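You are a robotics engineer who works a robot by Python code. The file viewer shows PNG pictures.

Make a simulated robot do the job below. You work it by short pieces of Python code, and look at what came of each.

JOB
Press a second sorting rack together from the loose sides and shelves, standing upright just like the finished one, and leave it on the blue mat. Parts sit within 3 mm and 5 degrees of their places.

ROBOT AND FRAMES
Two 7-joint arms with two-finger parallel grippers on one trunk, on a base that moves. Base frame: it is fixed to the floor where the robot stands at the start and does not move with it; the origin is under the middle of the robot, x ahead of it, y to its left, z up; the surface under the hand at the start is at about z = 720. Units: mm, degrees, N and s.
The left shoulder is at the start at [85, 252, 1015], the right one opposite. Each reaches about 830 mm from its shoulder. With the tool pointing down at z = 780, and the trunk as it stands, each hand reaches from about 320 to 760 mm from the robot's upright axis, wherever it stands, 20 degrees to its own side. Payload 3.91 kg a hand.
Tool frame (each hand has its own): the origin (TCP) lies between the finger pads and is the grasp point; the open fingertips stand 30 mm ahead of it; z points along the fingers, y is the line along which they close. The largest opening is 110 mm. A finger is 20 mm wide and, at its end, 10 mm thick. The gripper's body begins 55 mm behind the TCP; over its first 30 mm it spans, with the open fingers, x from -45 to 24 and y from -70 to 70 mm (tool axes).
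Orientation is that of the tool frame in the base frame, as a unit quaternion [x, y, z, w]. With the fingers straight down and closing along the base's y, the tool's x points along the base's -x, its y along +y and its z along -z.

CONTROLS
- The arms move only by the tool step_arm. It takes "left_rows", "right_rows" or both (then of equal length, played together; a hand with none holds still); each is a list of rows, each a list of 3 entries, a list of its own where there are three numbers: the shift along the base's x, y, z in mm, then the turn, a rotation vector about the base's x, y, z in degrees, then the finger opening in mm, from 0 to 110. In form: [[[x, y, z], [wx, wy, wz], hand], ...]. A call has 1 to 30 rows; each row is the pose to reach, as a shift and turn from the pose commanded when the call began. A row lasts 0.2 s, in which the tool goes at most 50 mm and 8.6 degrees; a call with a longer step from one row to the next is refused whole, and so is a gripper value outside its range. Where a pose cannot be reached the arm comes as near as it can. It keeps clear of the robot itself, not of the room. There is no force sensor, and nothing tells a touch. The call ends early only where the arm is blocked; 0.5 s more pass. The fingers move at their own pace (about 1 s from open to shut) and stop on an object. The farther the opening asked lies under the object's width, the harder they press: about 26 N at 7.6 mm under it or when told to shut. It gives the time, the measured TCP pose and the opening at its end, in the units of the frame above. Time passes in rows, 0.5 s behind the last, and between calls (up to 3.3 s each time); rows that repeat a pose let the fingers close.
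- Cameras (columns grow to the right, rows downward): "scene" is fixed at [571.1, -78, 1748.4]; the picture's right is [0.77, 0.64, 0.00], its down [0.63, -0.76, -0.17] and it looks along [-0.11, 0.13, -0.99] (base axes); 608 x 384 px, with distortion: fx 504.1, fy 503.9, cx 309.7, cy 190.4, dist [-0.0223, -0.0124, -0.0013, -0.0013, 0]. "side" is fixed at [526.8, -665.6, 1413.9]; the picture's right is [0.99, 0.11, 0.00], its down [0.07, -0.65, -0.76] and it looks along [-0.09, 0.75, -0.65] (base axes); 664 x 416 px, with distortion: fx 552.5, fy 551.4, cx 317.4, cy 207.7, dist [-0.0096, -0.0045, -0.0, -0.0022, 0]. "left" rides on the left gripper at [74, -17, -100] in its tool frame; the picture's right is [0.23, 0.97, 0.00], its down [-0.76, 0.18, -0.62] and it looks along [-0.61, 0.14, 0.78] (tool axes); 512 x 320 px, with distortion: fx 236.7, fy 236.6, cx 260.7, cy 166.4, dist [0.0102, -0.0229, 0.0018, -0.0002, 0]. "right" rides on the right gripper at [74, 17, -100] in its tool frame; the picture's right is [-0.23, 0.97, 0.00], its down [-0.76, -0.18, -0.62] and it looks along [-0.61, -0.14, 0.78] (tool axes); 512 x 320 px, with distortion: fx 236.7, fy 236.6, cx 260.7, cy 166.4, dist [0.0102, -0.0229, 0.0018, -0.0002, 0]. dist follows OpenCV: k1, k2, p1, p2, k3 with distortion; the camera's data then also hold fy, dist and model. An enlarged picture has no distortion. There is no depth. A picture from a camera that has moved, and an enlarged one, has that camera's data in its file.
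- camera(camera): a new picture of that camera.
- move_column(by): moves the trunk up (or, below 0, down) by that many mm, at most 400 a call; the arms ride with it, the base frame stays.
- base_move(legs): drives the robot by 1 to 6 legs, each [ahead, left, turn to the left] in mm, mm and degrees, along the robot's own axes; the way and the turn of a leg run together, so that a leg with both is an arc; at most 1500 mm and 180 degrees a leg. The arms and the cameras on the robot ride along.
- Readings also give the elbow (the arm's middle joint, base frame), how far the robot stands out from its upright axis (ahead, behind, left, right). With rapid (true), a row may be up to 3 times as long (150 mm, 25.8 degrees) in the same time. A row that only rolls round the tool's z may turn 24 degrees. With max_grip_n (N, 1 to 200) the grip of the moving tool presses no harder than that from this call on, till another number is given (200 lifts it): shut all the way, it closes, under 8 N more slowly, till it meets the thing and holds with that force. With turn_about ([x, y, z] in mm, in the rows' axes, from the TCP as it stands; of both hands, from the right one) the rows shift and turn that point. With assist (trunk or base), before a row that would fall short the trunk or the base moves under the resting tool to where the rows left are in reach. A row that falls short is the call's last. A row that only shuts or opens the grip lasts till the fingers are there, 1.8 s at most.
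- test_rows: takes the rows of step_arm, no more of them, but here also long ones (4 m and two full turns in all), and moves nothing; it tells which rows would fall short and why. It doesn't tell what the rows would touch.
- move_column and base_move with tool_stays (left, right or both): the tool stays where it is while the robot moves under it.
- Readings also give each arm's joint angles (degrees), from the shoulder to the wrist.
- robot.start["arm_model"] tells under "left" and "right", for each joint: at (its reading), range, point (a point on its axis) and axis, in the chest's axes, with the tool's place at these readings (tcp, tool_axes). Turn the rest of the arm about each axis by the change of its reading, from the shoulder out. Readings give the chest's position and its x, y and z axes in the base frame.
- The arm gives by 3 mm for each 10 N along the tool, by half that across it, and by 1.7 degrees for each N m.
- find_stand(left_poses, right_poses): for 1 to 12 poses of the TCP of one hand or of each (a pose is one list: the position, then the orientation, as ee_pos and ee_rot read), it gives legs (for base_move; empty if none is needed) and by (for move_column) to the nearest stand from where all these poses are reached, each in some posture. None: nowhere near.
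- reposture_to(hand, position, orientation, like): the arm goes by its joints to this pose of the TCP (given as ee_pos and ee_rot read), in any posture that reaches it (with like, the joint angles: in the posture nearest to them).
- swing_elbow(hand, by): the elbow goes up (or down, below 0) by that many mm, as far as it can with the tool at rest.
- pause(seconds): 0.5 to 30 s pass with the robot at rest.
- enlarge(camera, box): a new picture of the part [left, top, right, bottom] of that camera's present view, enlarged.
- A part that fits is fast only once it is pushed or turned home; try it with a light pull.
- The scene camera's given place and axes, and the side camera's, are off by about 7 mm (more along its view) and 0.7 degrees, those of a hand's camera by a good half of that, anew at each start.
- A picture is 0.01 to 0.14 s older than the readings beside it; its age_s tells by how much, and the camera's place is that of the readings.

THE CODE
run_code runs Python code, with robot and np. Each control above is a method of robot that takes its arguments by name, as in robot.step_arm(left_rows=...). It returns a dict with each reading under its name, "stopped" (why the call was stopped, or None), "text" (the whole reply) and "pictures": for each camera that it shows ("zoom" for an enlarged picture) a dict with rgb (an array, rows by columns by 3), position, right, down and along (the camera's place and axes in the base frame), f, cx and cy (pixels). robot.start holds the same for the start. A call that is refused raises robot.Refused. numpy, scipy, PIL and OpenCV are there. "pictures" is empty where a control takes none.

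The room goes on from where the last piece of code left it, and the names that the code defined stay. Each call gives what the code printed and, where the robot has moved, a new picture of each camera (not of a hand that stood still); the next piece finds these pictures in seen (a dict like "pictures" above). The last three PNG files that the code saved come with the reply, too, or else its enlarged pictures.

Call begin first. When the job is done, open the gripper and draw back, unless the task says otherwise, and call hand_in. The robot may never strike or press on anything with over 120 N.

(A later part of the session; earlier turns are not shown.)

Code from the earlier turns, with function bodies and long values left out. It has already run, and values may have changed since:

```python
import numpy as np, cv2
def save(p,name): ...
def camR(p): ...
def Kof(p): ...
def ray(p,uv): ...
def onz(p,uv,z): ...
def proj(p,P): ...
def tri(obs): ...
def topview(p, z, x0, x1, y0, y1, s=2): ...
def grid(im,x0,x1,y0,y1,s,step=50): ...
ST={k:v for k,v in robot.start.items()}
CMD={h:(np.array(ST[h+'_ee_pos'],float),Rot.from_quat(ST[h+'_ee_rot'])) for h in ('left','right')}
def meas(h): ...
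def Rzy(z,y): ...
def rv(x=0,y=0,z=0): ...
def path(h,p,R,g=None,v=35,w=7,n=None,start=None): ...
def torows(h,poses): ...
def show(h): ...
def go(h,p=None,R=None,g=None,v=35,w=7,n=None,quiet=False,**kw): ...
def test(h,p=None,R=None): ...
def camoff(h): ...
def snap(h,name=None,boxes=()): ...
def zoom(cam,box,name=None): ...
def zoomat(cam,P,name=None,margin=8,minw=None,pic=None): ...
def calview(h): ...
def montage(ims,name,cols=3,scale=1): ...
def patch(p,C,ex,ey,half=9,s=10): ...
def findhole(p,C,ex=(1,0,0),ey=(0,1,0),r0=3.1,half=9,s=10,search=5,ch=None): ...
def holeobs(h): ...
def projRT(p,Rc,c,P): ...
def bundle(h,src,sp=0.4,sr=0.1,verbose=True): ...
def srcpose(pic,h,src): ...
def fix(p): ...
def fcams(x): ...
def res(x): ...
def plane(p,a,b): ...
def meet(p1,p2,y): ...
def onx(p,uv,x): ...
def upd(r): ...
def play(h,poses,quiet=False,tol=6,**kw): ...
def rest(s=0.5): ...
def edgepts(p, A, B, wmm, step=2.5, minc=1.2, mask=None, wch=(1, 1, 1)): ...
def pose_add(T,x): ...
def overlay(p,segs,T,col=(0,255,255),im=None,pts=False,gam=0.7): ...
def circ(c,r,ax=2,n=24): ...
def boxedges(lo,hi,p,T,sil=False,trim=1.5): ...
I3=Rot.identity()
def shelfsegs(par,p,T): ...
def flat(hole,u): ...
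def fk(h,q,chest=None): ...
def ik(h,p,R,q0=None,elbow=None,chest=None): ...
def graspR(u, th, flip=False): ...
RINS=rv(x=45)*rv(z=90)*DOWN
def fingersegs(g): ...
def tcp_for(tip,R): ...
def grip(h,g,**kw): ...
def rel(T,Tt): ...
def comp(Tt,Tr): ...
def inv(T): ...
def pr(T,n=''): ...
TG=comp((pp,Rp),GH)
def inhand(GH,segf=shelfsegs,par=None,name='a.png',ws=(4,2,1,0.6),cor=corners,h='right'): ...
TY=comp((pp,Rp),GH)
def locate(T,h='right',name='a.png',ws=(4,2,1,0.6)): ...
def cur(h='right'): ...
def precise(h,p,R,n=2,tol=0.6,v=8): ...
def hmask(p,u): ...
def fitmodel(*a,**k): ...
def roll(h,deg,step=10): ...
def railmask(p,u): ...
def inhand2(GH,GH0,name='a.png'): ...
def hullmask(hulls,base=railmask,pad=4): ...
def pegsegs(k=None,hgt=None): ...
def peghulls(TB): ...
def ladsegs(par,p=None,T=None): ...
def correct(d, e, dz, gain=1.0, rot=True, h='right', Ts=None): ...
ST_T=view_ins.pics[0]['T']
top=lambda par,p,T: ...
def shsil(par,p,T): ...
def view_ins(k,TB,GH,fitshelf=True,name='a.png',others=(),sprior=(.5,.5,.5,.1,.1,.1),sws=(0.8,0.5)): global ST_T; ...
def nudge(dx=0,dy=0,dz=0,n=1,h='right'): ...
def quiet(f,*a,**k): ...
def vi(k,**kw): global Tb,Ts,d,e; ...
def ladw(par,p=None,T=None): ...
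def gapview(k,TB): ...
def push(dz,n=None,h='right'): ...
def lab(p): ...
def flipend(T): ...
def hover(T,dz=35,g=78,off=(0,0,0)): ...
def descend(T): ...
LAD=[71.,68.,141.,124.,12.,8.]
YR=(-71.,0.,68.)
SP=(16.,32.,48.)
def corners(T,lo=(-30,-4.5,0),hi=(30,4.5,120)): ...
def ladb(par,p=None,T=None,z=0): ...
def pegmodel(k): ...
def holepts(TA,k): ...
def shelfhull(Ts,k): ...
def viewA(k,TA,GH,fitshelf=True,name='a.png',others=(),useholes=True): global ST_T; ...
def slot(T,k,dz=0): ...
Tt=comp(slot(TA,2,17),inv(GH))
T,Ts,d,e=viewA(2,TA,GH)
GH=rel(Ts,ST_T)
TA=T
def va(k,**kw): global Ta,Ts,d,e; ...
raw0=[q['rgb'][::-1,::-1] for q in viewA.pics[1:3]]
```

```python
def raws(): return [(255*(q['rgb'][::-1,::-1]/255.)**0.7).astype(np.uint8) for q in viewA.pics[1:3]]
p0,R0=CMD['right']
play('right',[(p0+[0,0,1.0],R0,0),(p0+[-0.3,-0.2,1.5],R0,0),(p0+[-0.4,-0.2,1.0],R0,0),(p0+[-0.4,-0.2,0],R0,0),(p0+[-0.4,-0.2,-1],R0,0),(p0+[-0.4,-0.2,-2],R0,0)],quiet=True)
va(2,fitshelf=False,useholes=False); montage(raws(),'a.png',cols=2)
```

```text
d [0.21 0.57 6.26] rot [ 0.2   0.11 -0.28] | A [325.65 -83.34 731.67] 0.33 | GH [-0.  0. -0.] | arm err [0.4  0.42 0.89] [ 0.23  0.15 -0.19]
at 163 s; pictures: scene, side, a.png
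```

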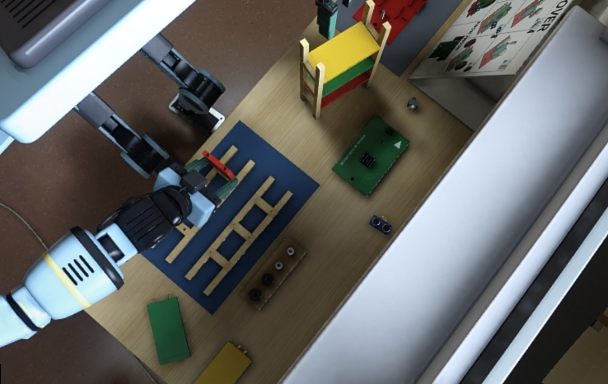

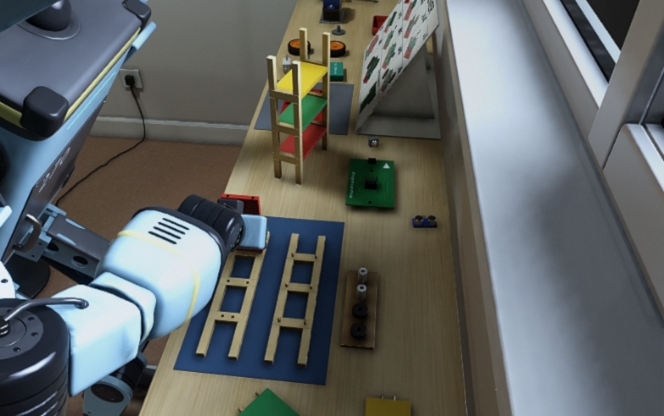

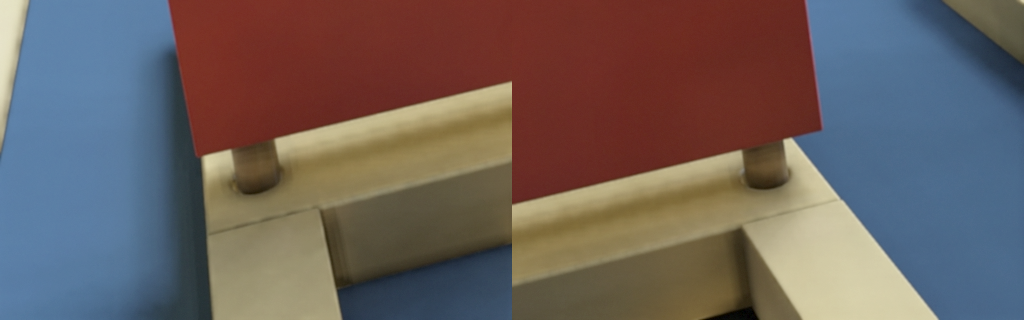

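```python
def gapview(k,T):
    fp=fix(snap('right')); y=YR[k]
    z=fix(zoomat('right',corners(T,(-32,y-12,0),(32,y,8)),pic=fp,margin=2)); c=fp['T']
    print('arm err',c[0]-CMD['right'][0],np.degrees((c[1]*CMD['right'][1].inv()).as_rotvec()),'shelf bottom',comp(c,GH)[0],'grip',ST['right_gripper_width'])
    return (255*(z['rgb']/255.)**0.7).astype(np.uint8)[::-1,::-1]
TA=Ta; ims=[]
for dz in (-3,-3,-3,-3):
    push(dz); ims.append(gapview(2,TA))
montage(ims,'a.png',cols=2)
```

```text
arm err [1.29 0.45 3.98] [ 0.52  0.3  -0.19] shelf bottom [326.18 -14.41 738.17] grip 58.8
arm err [ 0.06 -0.51  5.33] [ 0.75  0.18 -0.2 ] shelf bottom [325.08 -15.1  736.62] grip 58.8
arm err [0.16 0.68 4.26] [ 0.61  0.26 -0.16] shelf bottom [325.07 -14.07 732.48] grip 58.8
arm err [0.57 0.43 7.17] [ 0.95  0.07 -0.21] shelf bottom [325.72 -13.95 732.55] grip 58.6
at 167 s; pictures: scene, right, side, a.png
```

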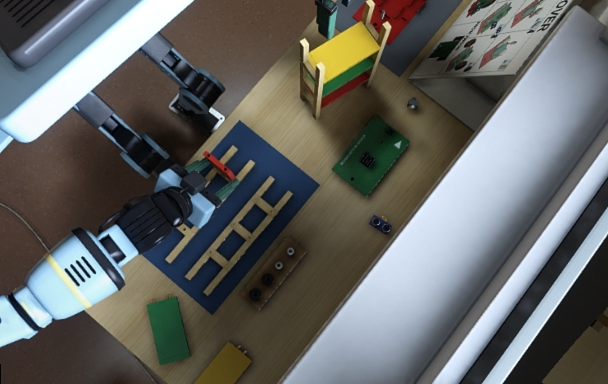

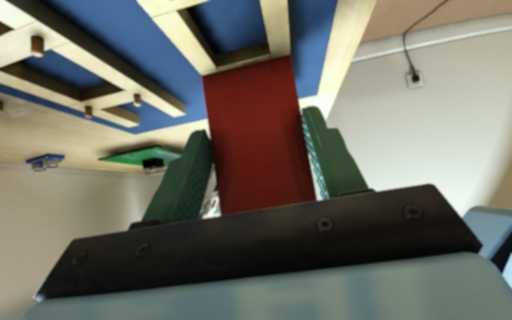

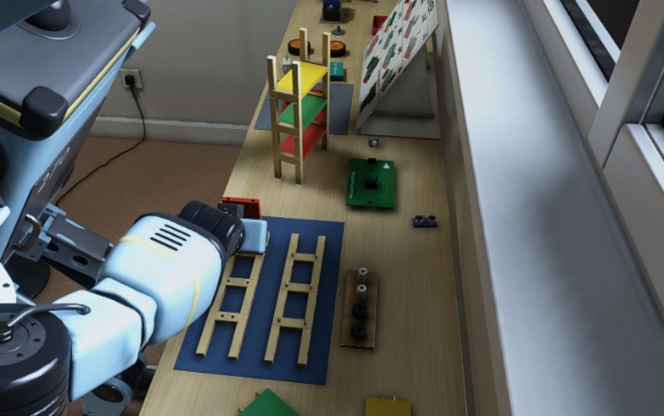

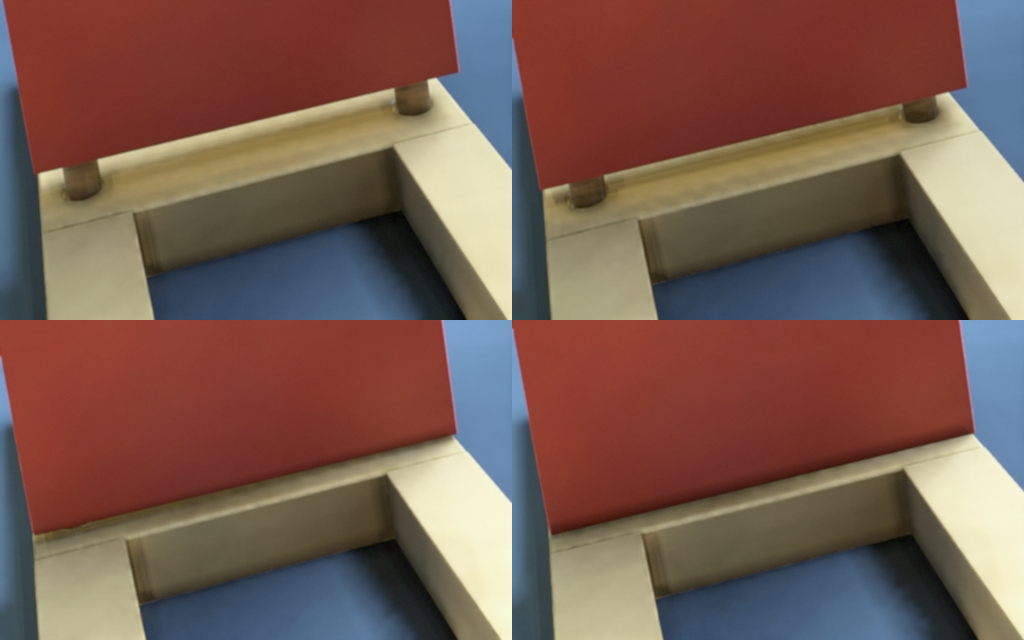

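```python
push(-2.5); ims=[gapview(2,TA)]
push(9.5,n=5); ims.append(gapview(2,TA))
push(4); rest(); ims.append(gapview(2,TA))
montage(ims,'a.png',cols=2)
```

```text
arm err [0.6  1.08 9.29] [ 1.2  -0.14 -0.13] shelf bottom [325.97 -13.01 732.28] grip 59.0
arm err [ 0.91  1.53 -0.02] [0.12 0.09 0.01] shelf bottom [325.95 -13.79 732.  ] grip 59.0
arm err [ 1.97 -0.37  0.92] [-0.01  0.15 -0.03] shelf bottom [326.96 -15.84 736.87] grip 59.0
at 171 s; pictures: scene, right, side, a.png
```

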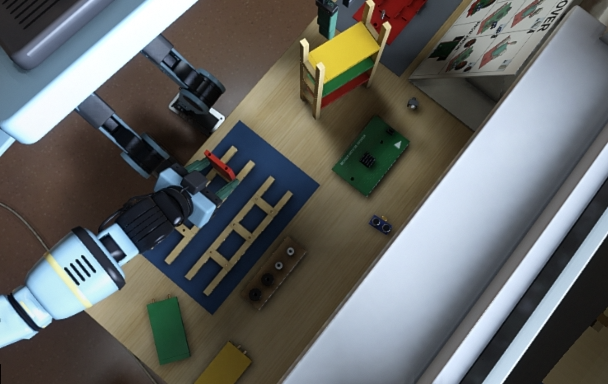

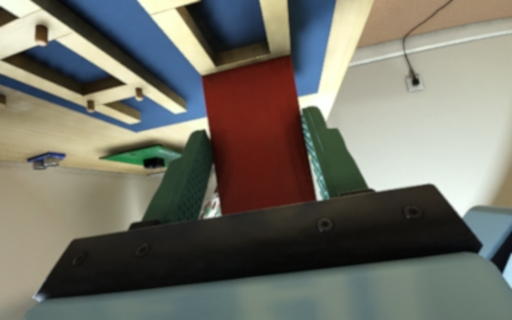

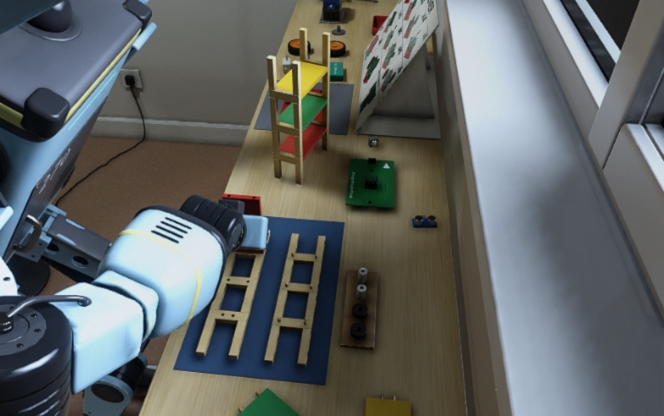

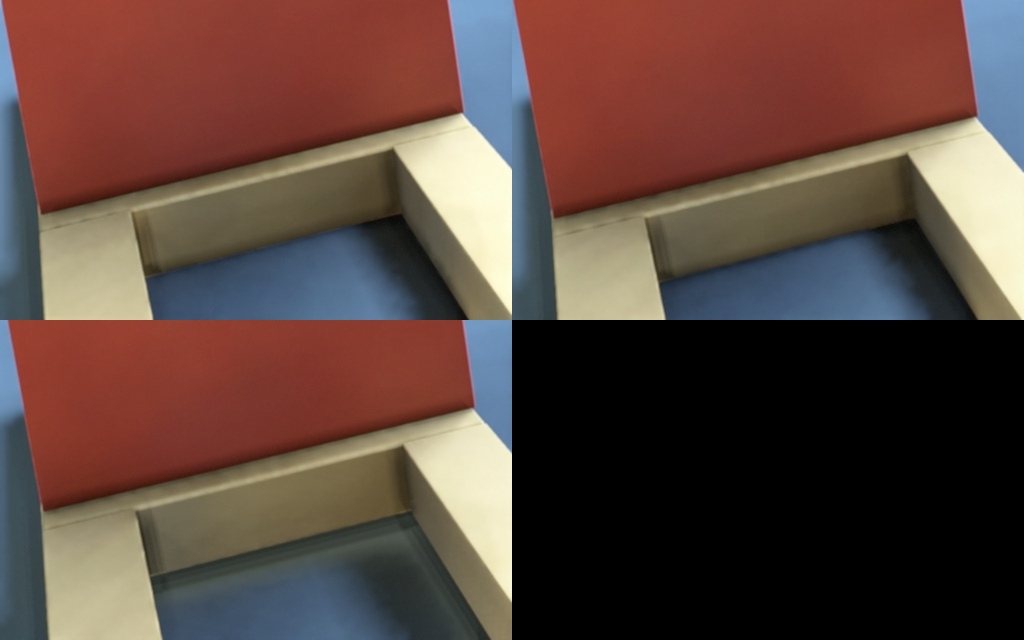

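```python
push(-4.5); rest(); grip('right',85)
go('right',CMD['right'][0]+[0,-45,30],v=12); go('right',[400,-230,870],RINS,v=25)
roll('right',-180)
TG=flipend(TG); print(TG[0],-TG[1].apply([0,0,1]))
u=-TG[1].apply([0,0,1]); R=graspR(u,45); p=tcp_for(np.r_[(TG[0]-45*u)[:2],727.6],R)
test('right',p+[0,0,80],R)
go('right',p+[0,0,80],R,v=25,tol=8)
TG,z=hover(TG)
```

```text
right pos [325.5 -39.  795.4] err [ 0.02  1.08 -1.68] rot err [ 0.23 -0.01 -0.27] grip 84.7 elbow [256.3, -455.1, 1031.3] q [131.4, 47.3, -114.9, 128.3, -85.9, 27.2, 161.9]
right pos [324.9 -83.7 826.6] err [-0.58  1.38 -0.48] rot err [ 0.23 -0.01 -0.27] grip 84.7 elbow [210.2, -496.8, 1036.0] q [133.4, 57.4, -111.2, 130.8, -74.3, 34.3, 149.9]
right pos [ 399.6 -228.   869.3] err [-0.4  2.  -0.7] rot err [ 0.33 -0.11  0.04] grip 84.7 elbow [145.7, -534.1, 1030.3] q [131.4, 70.8, -101.3, 110.6, -49.8, 59.0, 116.1]
right pos [ 400.7 -229.8  868.1] err [ 0.7  0.2 -1.9] rot err [-0.23 -0.06 -0.15] grip 84.7 elbow [146.8, -534.9, 1015.9] q [121.8, 71.0, -90.1, 110.4, -53.7, 61.5, 28.9]
right pos [ 400.5 -228.4  870.5] err [0.5 1.6 0.5] rot err [ 0.26 -0.27 -0.2 ] grip 84.7 elbow [141.5, -534.5, 999.0] q [112.1, 70.8, -78.8, 110.4, -56.4, 63.9, -59.5]
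[ 391.37 -290.76  724.4 ] [-0.82  0.58 -0.  ]
every row is in reach
right pos [ 447.6 -328.7  831.4] err [2.09 0.17 2.59] rot err [ 0.39  0.04 -0.16] grip 84.7 elbow [252.4, -455.0, 988.8] q [115.9, 47.3, -85.1, 61.8, -57.9, 114.0, -123.7]
right pos [ 446.6 -330.1  786.1] err [ 1.09 -1.23  2.29] rot err [ 0.05 -0.01 -0.02] grip 78.0 elbow [252.1, -448.3, 968.4] q [111.7, 46.1, -85.5, 59.4, -60.6, 110.8, -127.4]
fit n 96 med 0.033 d [-0.31  1.11 -1.07 -0.01 -0.01 -0.01] par [  9. 120.] sd [0.13 0.09 0.25 0.1  0.1  0.08 0.01 0.01]
shelf [ 391.06 -289.65  723.33] u [-0.82  0.58 -0.  ] tip [ 429.5  -318.48  765.42]
at 184 s; pictures: scene, right, side, a.png
```

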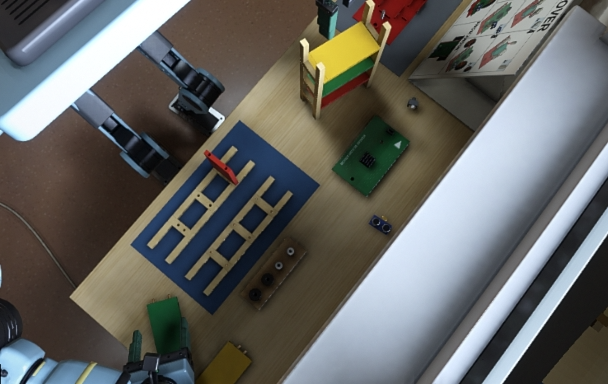

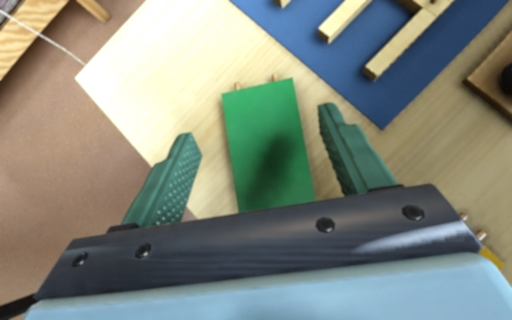

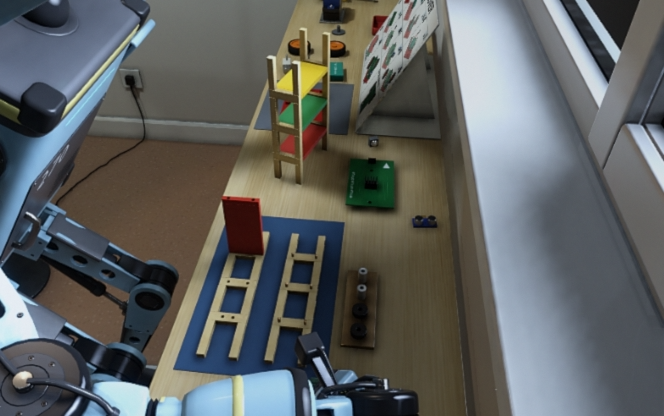

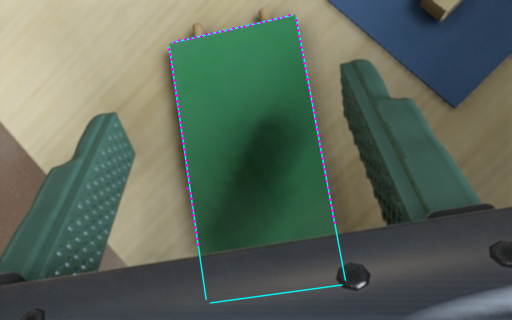

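```python
TG,GH0=descend(TG)
grip('right',64); grip('right',0)
go('right',CMD['right'][0]+[0,0,15],v=8); go('right',CMD['right'][0]+[0,0,50],v=15)
GH=inhand2(GH0,GH0)
go('right',[400,-250,870],graspR([0,1,0],45),v=25)
roll('right',180)
GH=inhand2(GH,GH0,'b.png')
```

```text
err [-2.05  0.76  0.34] [-0.02  0.07 -0.04]
  err [ 0.7  -0.65 -0.3 ] [-0.07  0.09  0.01]
fit n 92 med 0.028 d [ 0.13  0.11 -0.8  -0.01 -0.    0.08] par [  9. 120.] sd [0.13 0.09 0.21 0.1  0.1  0.09 0.01 0.01]
shelf [ 391.2  -289.55  722.52] u [-0.82  0.57 -0.  ] tip [ 427.19 -314.88  727.88]
 [27.36 -0.02 64.9 ] [-100.72 -100.85   41.65]
right pos [ 443.8 -327.7  749.2] err [ 0.34 -0.58  0.09] rot err [ 0.02 -0.1  -0.03] grip 64.0 elbow [256.9, -445.1, 952.2] q [108.2, 44.9, -85.8, 57.8, -62.2, 107.8, -129.9]
right pos [ 443.9 -327.7  749.3] err [ 0.44 -0.58  0.19] rot err [ 0.02 -0.1  -0.03] grip 58.7 elbow [256.9, -445.1, 952.2] q [108.2, 44.9, -85.8, 57.8, -62.2, 107.8, -129.9]
right pos [ 445.1 -324.8  763.3] err [ 1.64  2.32 -0.81] rot err [ 0.02 -0.1  -0.03] grip 58.7 elbow [252.8, -446.9, 960.4] q [109.3, 45.4, -85.2, 59.0, -61.7, 108.8, -128.5]
right pos [ 443.6 -325.9  814.6] err [0.14 1.22 0.49] rot err [ 0.04 -0.22 -0.18] grip 58.7 elbow [250.8, -454.5, 982.9] q [114.2, 47.5, -85.4, 62.9, -58.7, 111.9, -124.0]
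fit n 129 med 0.029 d [ 0.49 -0.17  0.47  0.55  0.2  -0.15] par [  9. 120.] sd [0.19 0.08 0.35 0.4  0.34 0.1  0.01 0.01]
fit n 130 med 0.033 d [ 0.25 -0.12  0.01  0.02  0.01 -0.03] par [  9. 120.] sd [0.13 0.07 0.21 0.1  0.1  0.06 0.01 0.01]
free [27.34  0.12 64.21] [-100.72 -100.38   42.3 ]
tight [27.18  0.02 64.7 ] [-100.72 -100.85   41.7 ]
right pos [ 400.5 -248.8  871.1] err [0.5 1.2 1.1] rot err [ 0.15 -0.22 -0.09] grip 58.7 elbow [133.6, -540.1, 1005.4] q [116.0, 72.9, -82.4, 109.1, -53.7, 65.2, -62.8]
right pos [ 401.  -249.1  870.3] err [1.  0.9 0.3] rot err [-0.08 -0.12 -0.3 ] grip 58.7 elbow [135.1, -538.9, 1018.4] q [120.3, 72.7, -88.6, 108.6, -52.6, 63.8, 25.9]
right pos [ 401.9 -249.8  870. ] err [1.9 0.2 0. ] rot err [-0.18 -0.11  0.04] grip 58.7 elbow [137.9, -538.1, 1029.7] q [126.2, 72.5, -96.4, 108.2, -50.5, 62.2, 113.8]
fit n 130 med 0.06 d [-0.    0.47 -0.17 -0.09  0.05  0.11] par [  9. 120.] sd [0.09 0.38 0.21 0.4  0.1  0.35 0.01 0.01]
fit n 130 med 0.057 d [ 0.03  0.6  -0.24 -0.    0.02  0.  ] par [  9. 120.] sd [0.07 0.21 0.13 0.1  0.06 0.1  0.01 0.01]
free [26.96  0.02 65.15] [-100.77 -100.73   41.82]
tight [26.92 -0.01 65.29] [-100.72 -100.85   41.67]
at 196 s; pictures: scene, right, side, a.png, b.png
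```

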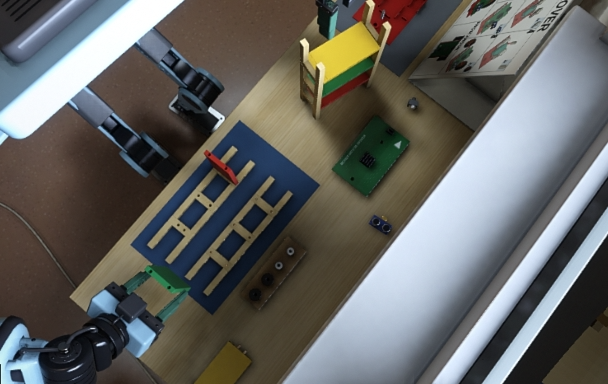

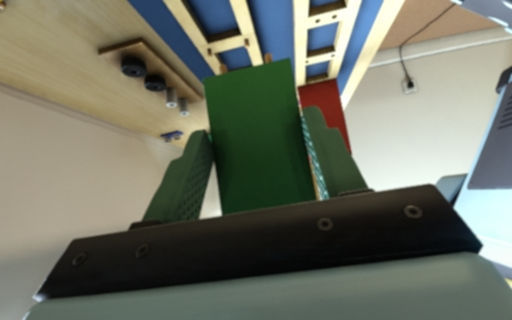

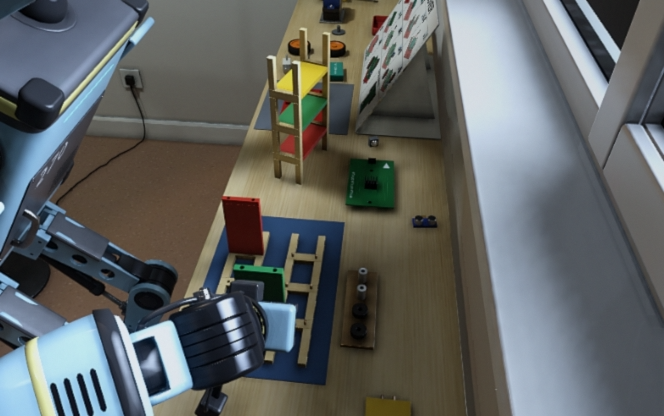

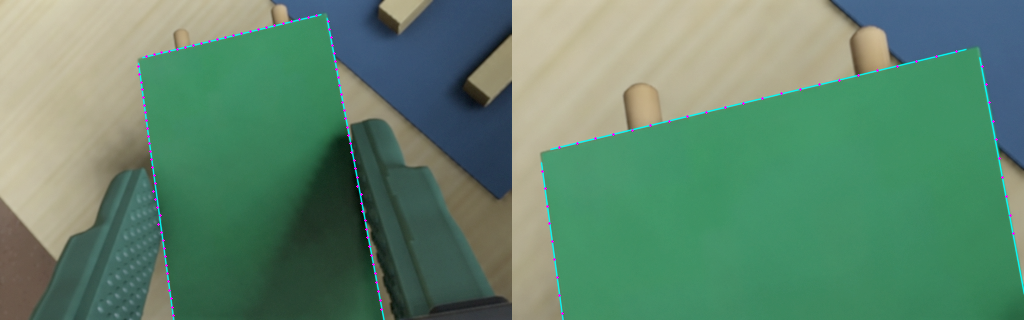

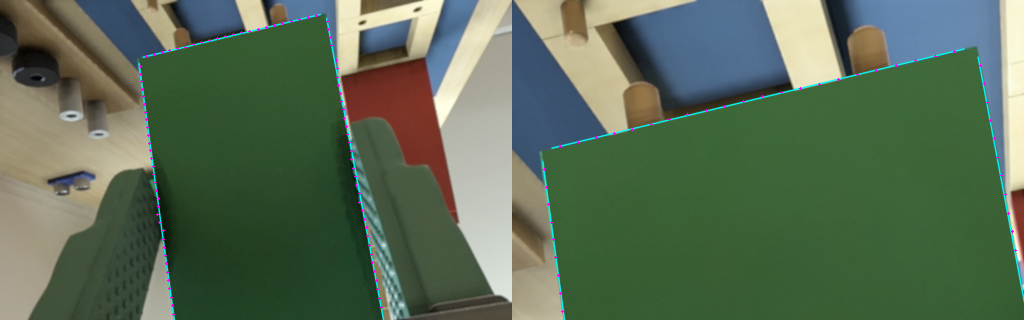

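```python
GH=(np.array([27.2,0.0,64.7]),GH[1])
Tt=comp(slot(TA,1,16),inv(GH)); pr(Tt)
go('right',Tt[0]+[0,-20,40],Tt[1],v=25); go('right',Tt[0],v=10); rest()
OTH=[slot(TA,2)]
T,Ts,d,e=viewA(1,TA,GH,others=OTH)
```

```text
[ 325.96 -109.91  812.63] [-101.24  100.54   42.08]
right pos [ 327.5 -127.   853.8] err [1.54 2.91 1.17] rot err [0.14 0.28 0.15] grip 58.7 elbow [165.4, -522.1, 1031.0] q [125.2, 66.2, -100.2, 129.8, -68.2, 44.1, 140.6]
right pos [ 326.5 -108.4  811.6] err [ 0.54  1.51 -1.03] rot err [0.14 0.13 0.09] grip 58.7 elbow [189.5, -514.6, 1013.8] q [120.6, 61.8, -102.9, 128.4, -75.2, 38.7, 142.9]
fit n 175 med 0.035 d [-0.14 -0.82  0.43 -0.02 -0.07 -0.01] par [-0.16 -0.19] sd [0.04 0.25 0.1  0.1  0.05 0.09 0.03 0.06]
fit n 159 med 0.036 d [ 0.52 -0.41 -0.21  0.01 -0.    0.01] par [-0.] sd [0.05 0.25 0.16 0.09 0.09 0.1  0.04]
holes [([-0.01, 0.07, 0.0], 34, np.float64(0.06)), ([0.05, 0.15, 0.0], 48, np.float64(0.11))]
A [326.17 -83.74 731.46] [0.03 0.01 0.34]  shelf rel. slot [ 0.24  0.95 16.27] rot [0.17 0.02 0.08]
GH [27.47  0.15 63.82] [-100.7  -100.8    41.61]
arm err [ 1.03  1.13 -0.46]
at 200 s; pictures: scene, right, side, a.png
```

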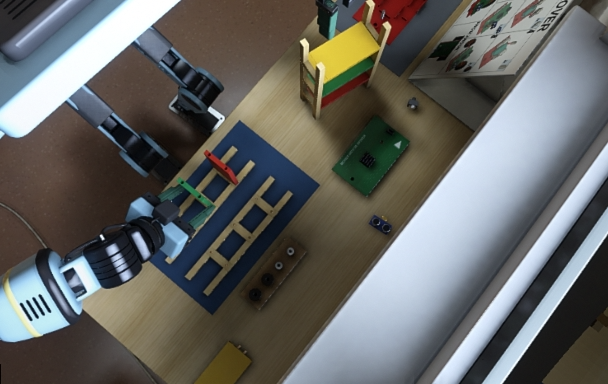

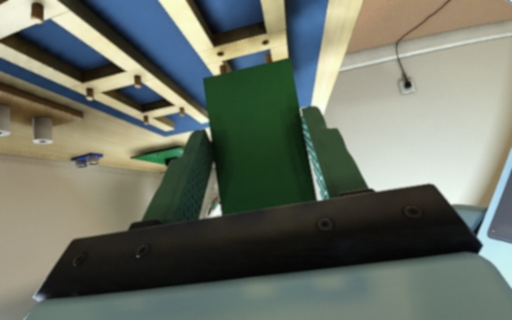

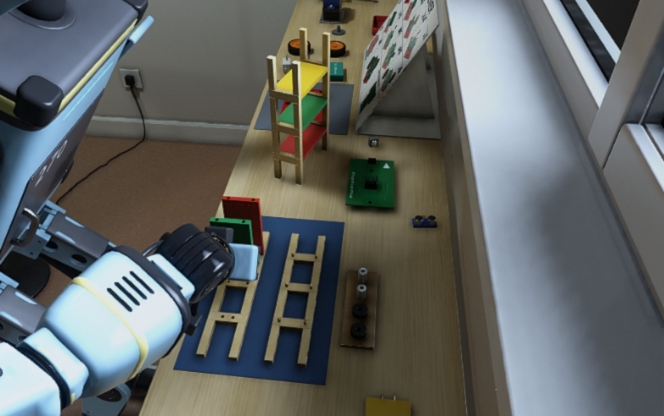

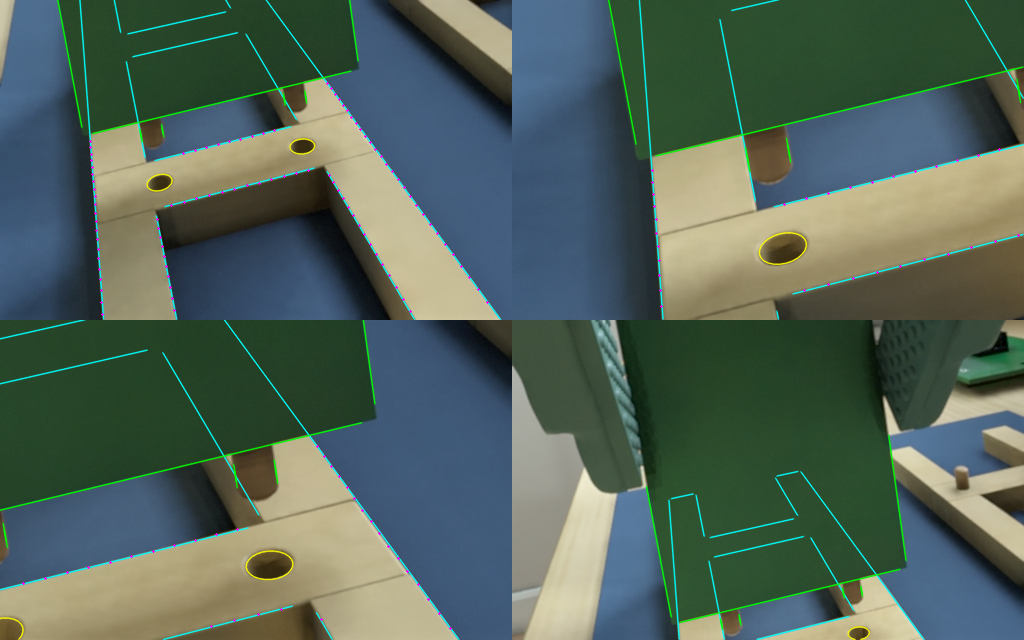

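```python
GH=rel(Ts,ST_T); TA=T
nudge(-d[0],-(d[1]-0.25),-5.8,n=3); va(1,others=OTH,fitshelf=False,useholes=False)
nudge(-d[0]*.6,-(d[1]-0.25)*.6,-(d[2]-9.3),n=2); va(1,others=OTH,fitshelf=False,useholes=False)
nudge(-d[0]*.4,-(d[1]-0.25)*.4,-(d[2]-6.0),n=4); va(1,others=OTH,fitshelf=False,useholes=False)
montage(raws(),'a.png',cols=2)
```

```text
d [ 0.67 -0.64  9.92] rot [0.03 0.03 0.  ] | A [325.91 -83.66 732.16] 0.5 | GH [-0.  0. -0.] | arm err [ 1.52  0.47 -0.26] [0.07 0.1  0.18]
d [ 0.11 -0.03  8.75] rot [ 0.08  0.07 -0.06] | A [325.2  -84.14 732.33] 0.43 | GH [-0.  0.  0.] | arm err [ 0.63 -0.01 -0.67] [0.13 0.14 0.05]
d [0.12 0.17 7.15] rot [ 0.36 -0.06 -0.2 ] | A [326.33 -83.24 732.21] 0.57 | GH [ 0. -0.  0.] | arm err [1.66 0.71 0.25] [0.37 0.01 0.04]
at 202 s; pictures: scene, right, side, a.png
```

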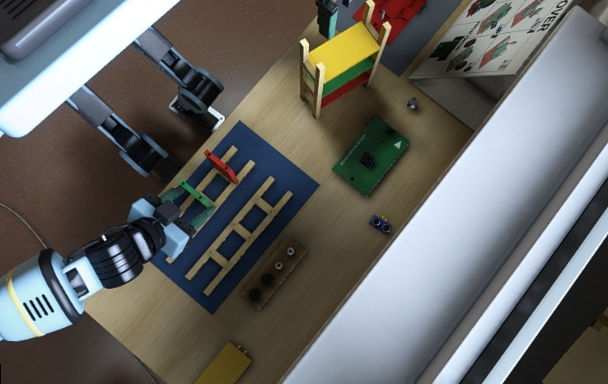

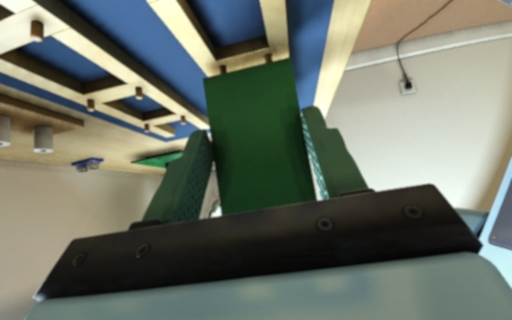

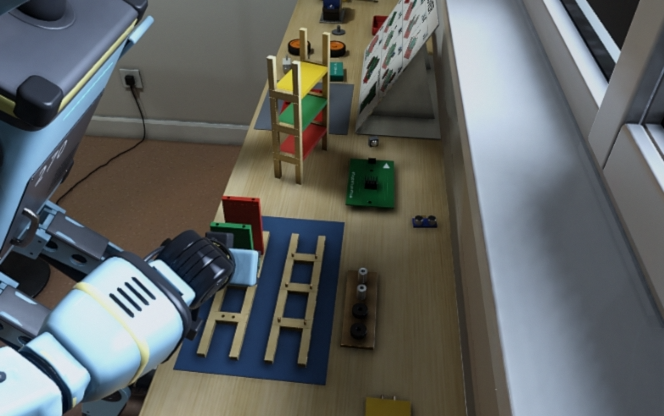

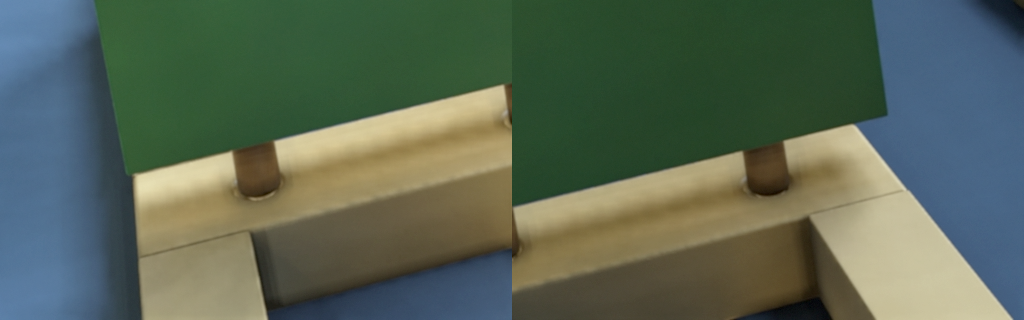

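```python
TA=Ta; ims=[]
for dz in (-2.5,-2.5,-2.5):
    push(dz); ims.append(gapview(1,TA))
montage(ims,'a.png',cols=2)
```

```text
arm err [ 1.32 -0.04  2.58] [0.53 0.03 0.14] shelf bottom [326.05 -83.66 739.25] grip 58.7
arm err [ 2.06 -0.33  4.3 ] [0.71 0.1  0.12] shelf bottom [326.71 -83.73 738.56] grip 58.7
arm err [ 0.76 -0.25  5.4 ] [0.88 0.02 0.1 ] shelf bottom [325.51 -83.47 737.24] grip 58.7
at 205 s; pictures: scene, right, side, a.png
```

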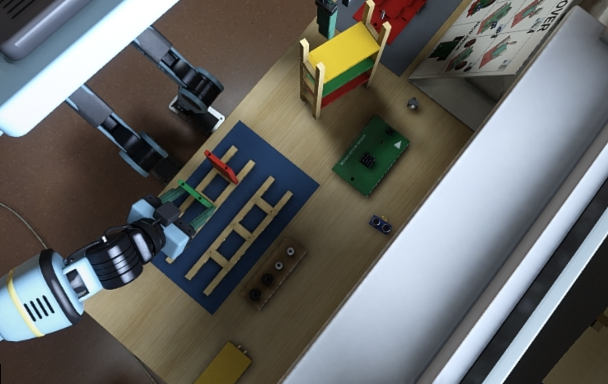

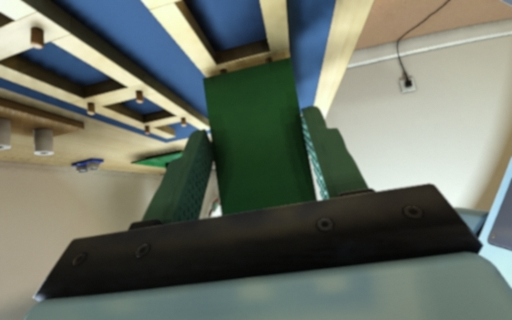

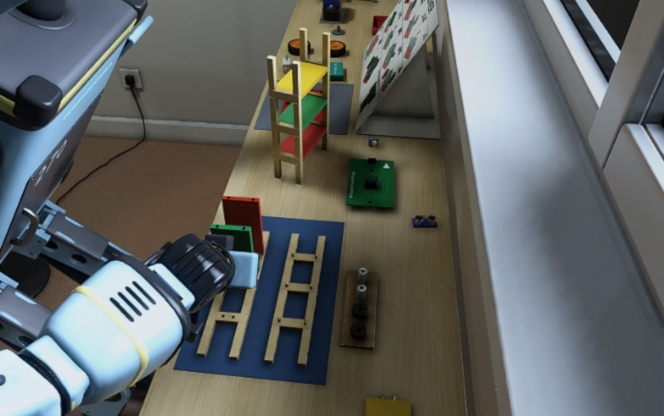

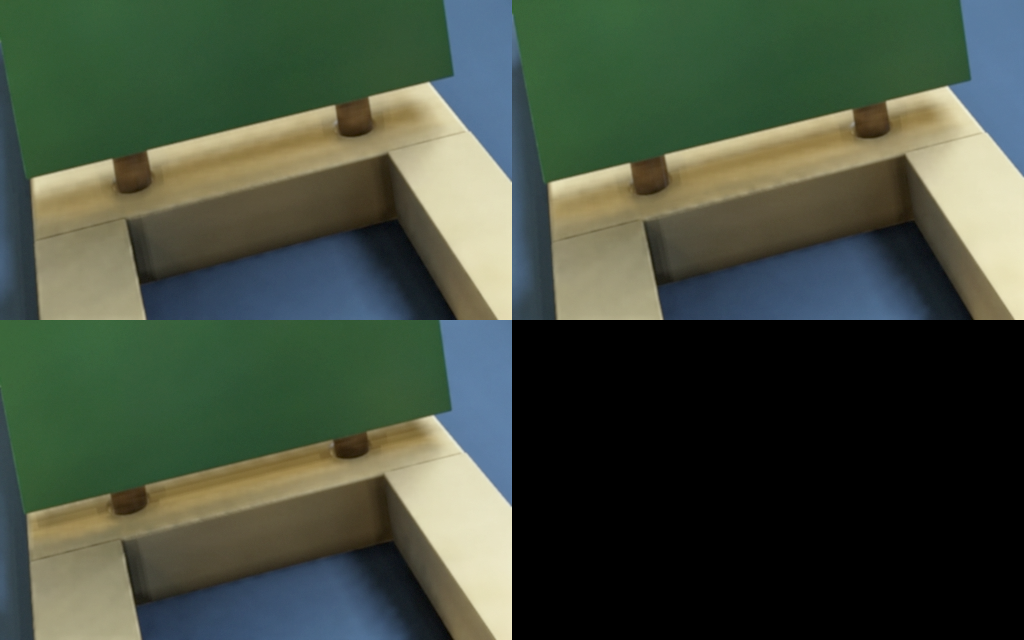

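```python
ims=[]
for dz in (-3,-3,-2.5):
    push(dz); ims.append(gapview(1,TA))
err=cur()[0][2]-CMD['right'][0][2]
push(err,n=5); push(4); rest(); ims.append(gapview(1,TA))
montage(ims,'a.png',cols=2)
```

```text
arm err [ 0.86 -0.27  4.01] [ 0.78 -0.11 -0.  ] shelf bottom [325.8 -83.6 732.8] grip 58.7
arm err [ 1.11 -0.15  7.36] [ 0.89 -0.2   0.12] shelf bottom [326.1  -83.36 733.2 ] grip 58.7
arm err [ 1.37 -0.16  9.64] [ 1.15 -0.22  0.1 ] shelf bottom [326.39 -83.07 733.1 ] grip 58.7
arm err [ 1.77 -0.54 -0.38] [0.01 0.04 0.09] shelf bottom [326.5  -84.74 736.19] grip 58.7
at 210 s; pictures: scene, side, a.png
```

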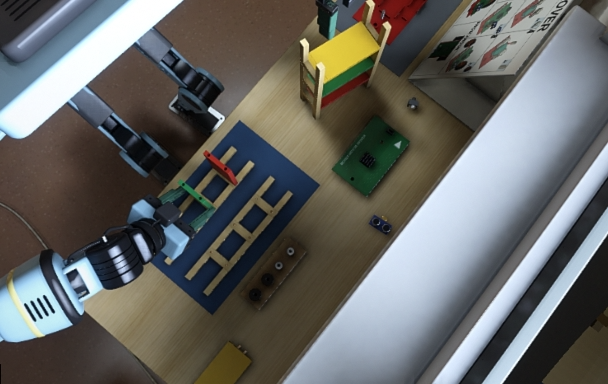

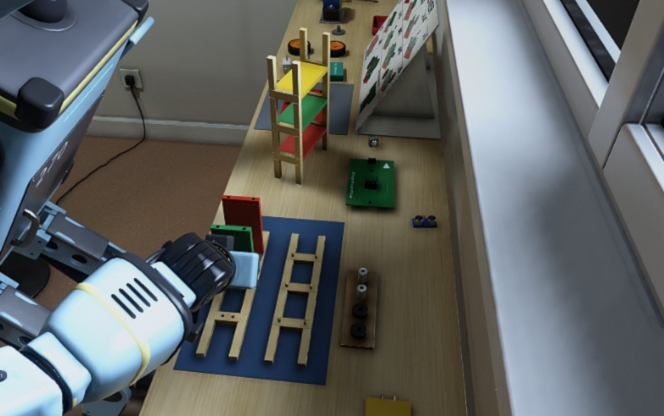

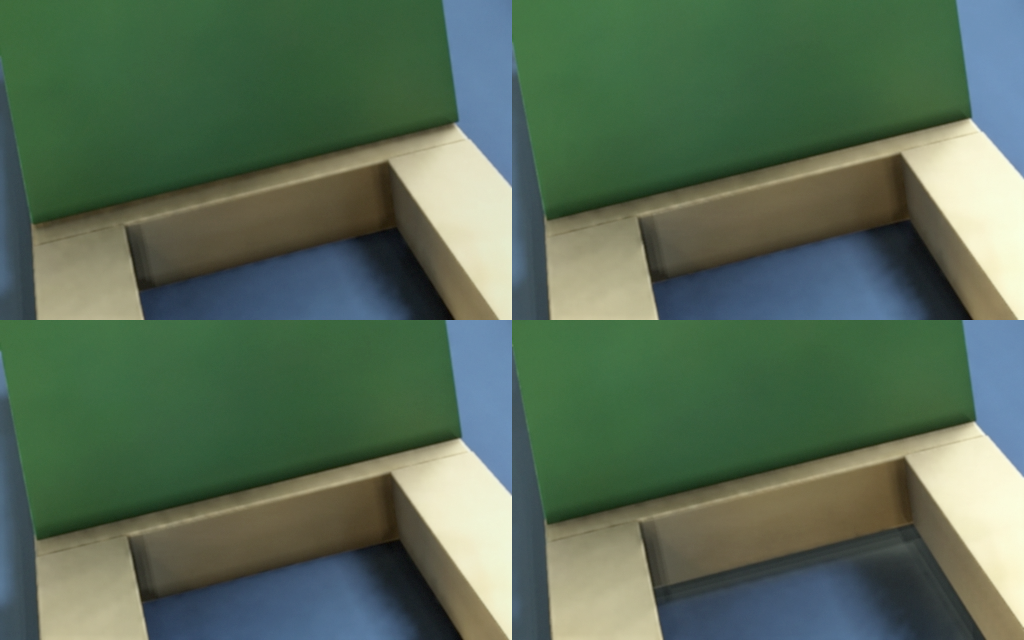

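```python
push(-4.0); rest(); grip('right',85)
go('right',CMD['right'][0]+[0,-45,30],v=12); go('right',[420,-260,870],RINS,v=25)
roll('right',-180)
TY=flipend(TY); print(TY[0],-TY[1].apply([0,0,1]))
u=-TY[1].apply([0,0,1]); R=graspR(u,45); p=tcp_for(np.r_[(TY[0]-45*u)[:2],727.6],R)
test('right',p,R); print(ik('right',p,R))
```

```text
right pos [ 325.3 -110.8  798. ] err [ 0.03 -0.84  0.9 ] rot err [0.11 0.16 0.02] grip 84.9 elbow [191.5, -508.4, 1010.3] q [121.0, 61.5, -105.8, 127.9, -75.9, 36.5, 141.7]
right pos [ 325.7 -155.2  827.4] err [ 0.43 -0.24  0.3 ] rot err [ 0.18  0.08 -0.01] grip 84.9 elbow [146.1, -535.2, 1017.4] q [122.7, 70.2, -101.6, 128.3, -66.4, 44.3, 132.5]
right pos [ 421.3 -260.2  868.7] err [ 1.3 -0.2 -1.3] rot err [-0.1  -0.12 -0.14] grip 84.9 elbow [144.8, -535.8, 1027.4] q [123.7, 70.5, -93.5, 103.1, -49.9, 64.7, 111.7]
right pos [ 420.9 -259.7  869.6] err [ 0.9  0.3 -0.4] rot err [-0.08 -0.11 -0.04] grip 84.9 elbow [149.5, -530.7, 1013.7] q [114.8, 70.3, -82.9, 103.0, -53.2, 66.9, 23.6]
right pos [ 422.3 -260.6  870.3] err [ 2.3 -0.6  0.3] rot err [ 0.18 -0.11  0.04] grip 84.9 elbow [145.7, -534.3, 995.5] q [108.7, 69.8, -75.3, 102.6, -55.1, 69.0, -65.2]
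[ 575.18 -263.07  724.4 ] [-0.  1. -0.]
every row is in reach
(array([ 105.8 ,   36.32,  -76.22,   31.11,  -55.16,   86.36, -102.1 ]), np.float64(0.01664129793720311), array([[   6.22, -159.98, 1030.19],
       [   6.32, -229.98, 1030.19],
       [  82.75, -289.06, 1004.98],
       [ 279.83, -403.2 ,  947.47],
       [ 371.68, -442.5 ,  923.47],
       [ 575.6 , -463.59,  883.14],
       [ 575.54, -424.68,  844.24],
       [ 575.29, -329.27,  748.82]]))
at 220 s; pictures: scene, right, side
```

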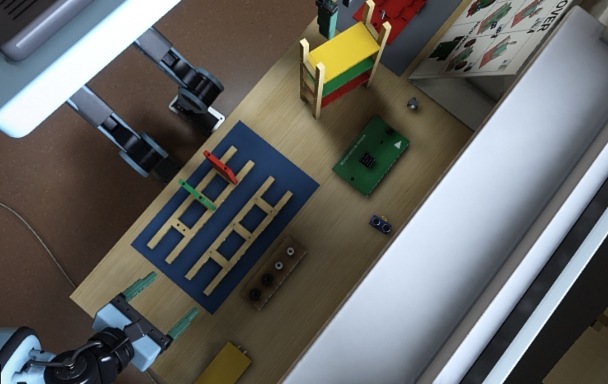

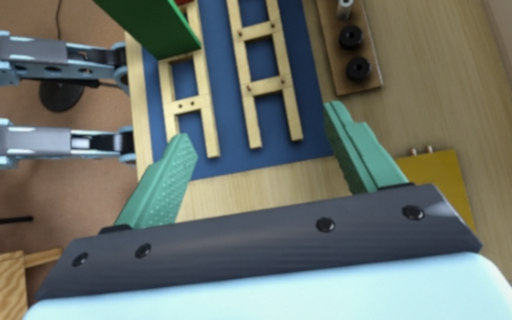

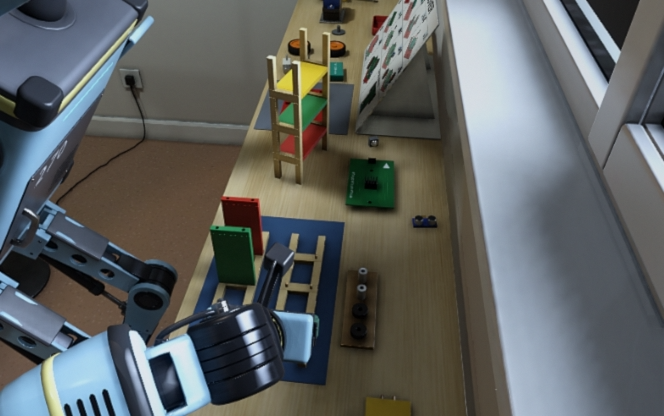

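```python
go('right',p+[-30,0,70],R,v=25,tol=8)
TY,z=hover(TY)
TY,GH0=descend(TY)
grip('right',64); grip('right',0)
assert 57<ST['right_gripper_width']<60
go('right',CMD['right'][0]+[0,0,15],v=8); go('right',CMD['right'][0]+[-30,0,50],v=15)
GH=inhand2(GH0,GH0)
go('right',[420,-270,870],graspR([0,1,0],45),v=25)
roll('right',180)
inhand2(GH,GH0,'b.png')
```

```text
right pos [ 547.2 -327.9  818.7] err [ 1.9   1.38 -0.11] rot err [ 0.26  0.18 -0.11] grip 84.9 elbow [238.5, -465.0, 975.1] q [109.3, 49.3, -76.2, 55.8, -54.0, 83.7, -88.2]
right pos [ 577.2 -328.   784.6] err [1.9  1.28 0.79] rot err [0.18 0.04 0.01] grip 78.1 elbow [274.1, -419.2, 963.9] q [108.7, 39.0, -76.3, 36.5, -55.1, 87.2, -97.4]
fit n 92 med 0.022 d [-0.46 -0.76  0.09 -0.01 -0.    0.08] par [  9. 120.] sd [0.08 0.13 0.24 0.1  0.1  0.08 0.01 0.01]
shelf [ 574.72 -263.83  724.49] u [-0.  1. -0.] tip [ 576.84 -307.18  763.61]
  err [-1.58 -1.    1.02] [-0.03 -0.02  0.03]
  err [ 0.48  0.35 -0.13] [-0.05 -0.    0.06]
fit n 93 med 0.041 d [ 0.03 -0.36 -0.69 -0.01  0.    0.01] par [  9. 120.] sd [0.08 0.14 0.21 0.1  0.1  0.08 0.01 0.01]
shelf [ 574.75 -264.18  723.8 ] u [-0.  1. -0.] tip [ 574.4  -309.15  727.75]
 [28.98  0.44 64.62] [-100.89 -100.84   41.66]
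right pos [ 573.9 -329.3  749.4] err [ 0.31  1.59 -0.28] rot err [0.01 0.01 0.  ] grip 63.8 elbow [276.9, -408.1, 948.1] q [105.7, 36.8, -76.0, 32.1, -55.3, 86.2, -101.7]
right pos [ 573.9 -329.3  749.3] err [ 0.31  1.59 -0.38] rot err [0.01 0.01 0.  ] grip 58.8 elbow [276.9, -408.1, 948.1] q [105.7, 36.8, -76.0, 32.1, -55.3, 86.1, -101.6]
right pos [ 574.9 -330.4  765.9] err [1.31 0.49 1.22] rot err [0.01 0.01 0.  ] grip 58.8 elbow [273.2, -410.8, 952.0] q [107.0, 38.0, -75.9, 34.2, -55.5, 86.7, -99.8]
right pos [ 544.7 -329.3  815.8] err [1.11 1.59 1.12] rot err [ 0.05 -0.03 -0.1 ] grip 58.8 elbow [236.4, -466.5, 972.6] q [108.2, 49.7, -74.7, 56.5, -55.2, 83.7, -88.2]
fit n 133 med 0.058 d [-0.8   0.84 -1.81 -1.02  0.66  0.45] par [  9. 120.] sd [0.08 0.19 0.35 0.42 0.32 0.09 0.01 0.01]
fit n 133 med 0.057 d [-0.65  0.59 -1.27 -0.    0.01  0.07] par [  9. 120.] sd [0.06 0.14 0.22 0.1  0.1  0.07 0.01 0.01]
free [28.29 -0.35 66.49] [-100.92 -101.71   40.15]
tight [28.5  -0.21 65.93] [-100.89 -100.8    41.58]
right pos [ 421.8 -269.3  869.7] err [ 1.8  0.7 -0.3] rot err [0.08 0.   0.  ] grip 58.8 elbow [142.5, -531.8, 997.6] q [108.4, 70.4, -74.6, 101.7, -54.7, 70.0, -66.2]
right pos [ 422.1 -268.5  868.4] err [ 2.1  1.5 -1.6] rot err [-0.08  0.09 -0.21] grip 58.8 elbow [143.4, -536.2, 1009.7] q [117.5, 71.1, -85.1, 102.1, -51.8, 67.8, 22.6]
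right pos [ 421.5 -269.1  870.1] err [1.5 0.9 0.1] rot err [ 0.05 -0.09  0.22] grip 58.8 elbow [144.4, -533.7, 1026.1] q [123.1, 70.9, -93.4, 101.6, -49.3, 65.7, 109.7]
fit n 130 med 0.062 d [-0.21 -0.08  0.05 -0.05  0.01  0.1 ] par [  9. 120.] sd [0.08 0.42 0.23 0.45 0.09 0.36 0.01 0.01]
fit n 130 med 0.058 d [-0.2  -0.02  0.01 -0.   -0.    0.  ] par [  9. 120.] sd [0.06 0.22 0.14 0.1  0.06 0.1  0.01 0.01]
free [28.52  0.   65.84] [-100.96 -100.74   41.75]
tight [28.5  -0.01 65.91] [-100.89 -100.83   41.66]
at 235 s; pictures: scene, right, side, a.png, b.png
```

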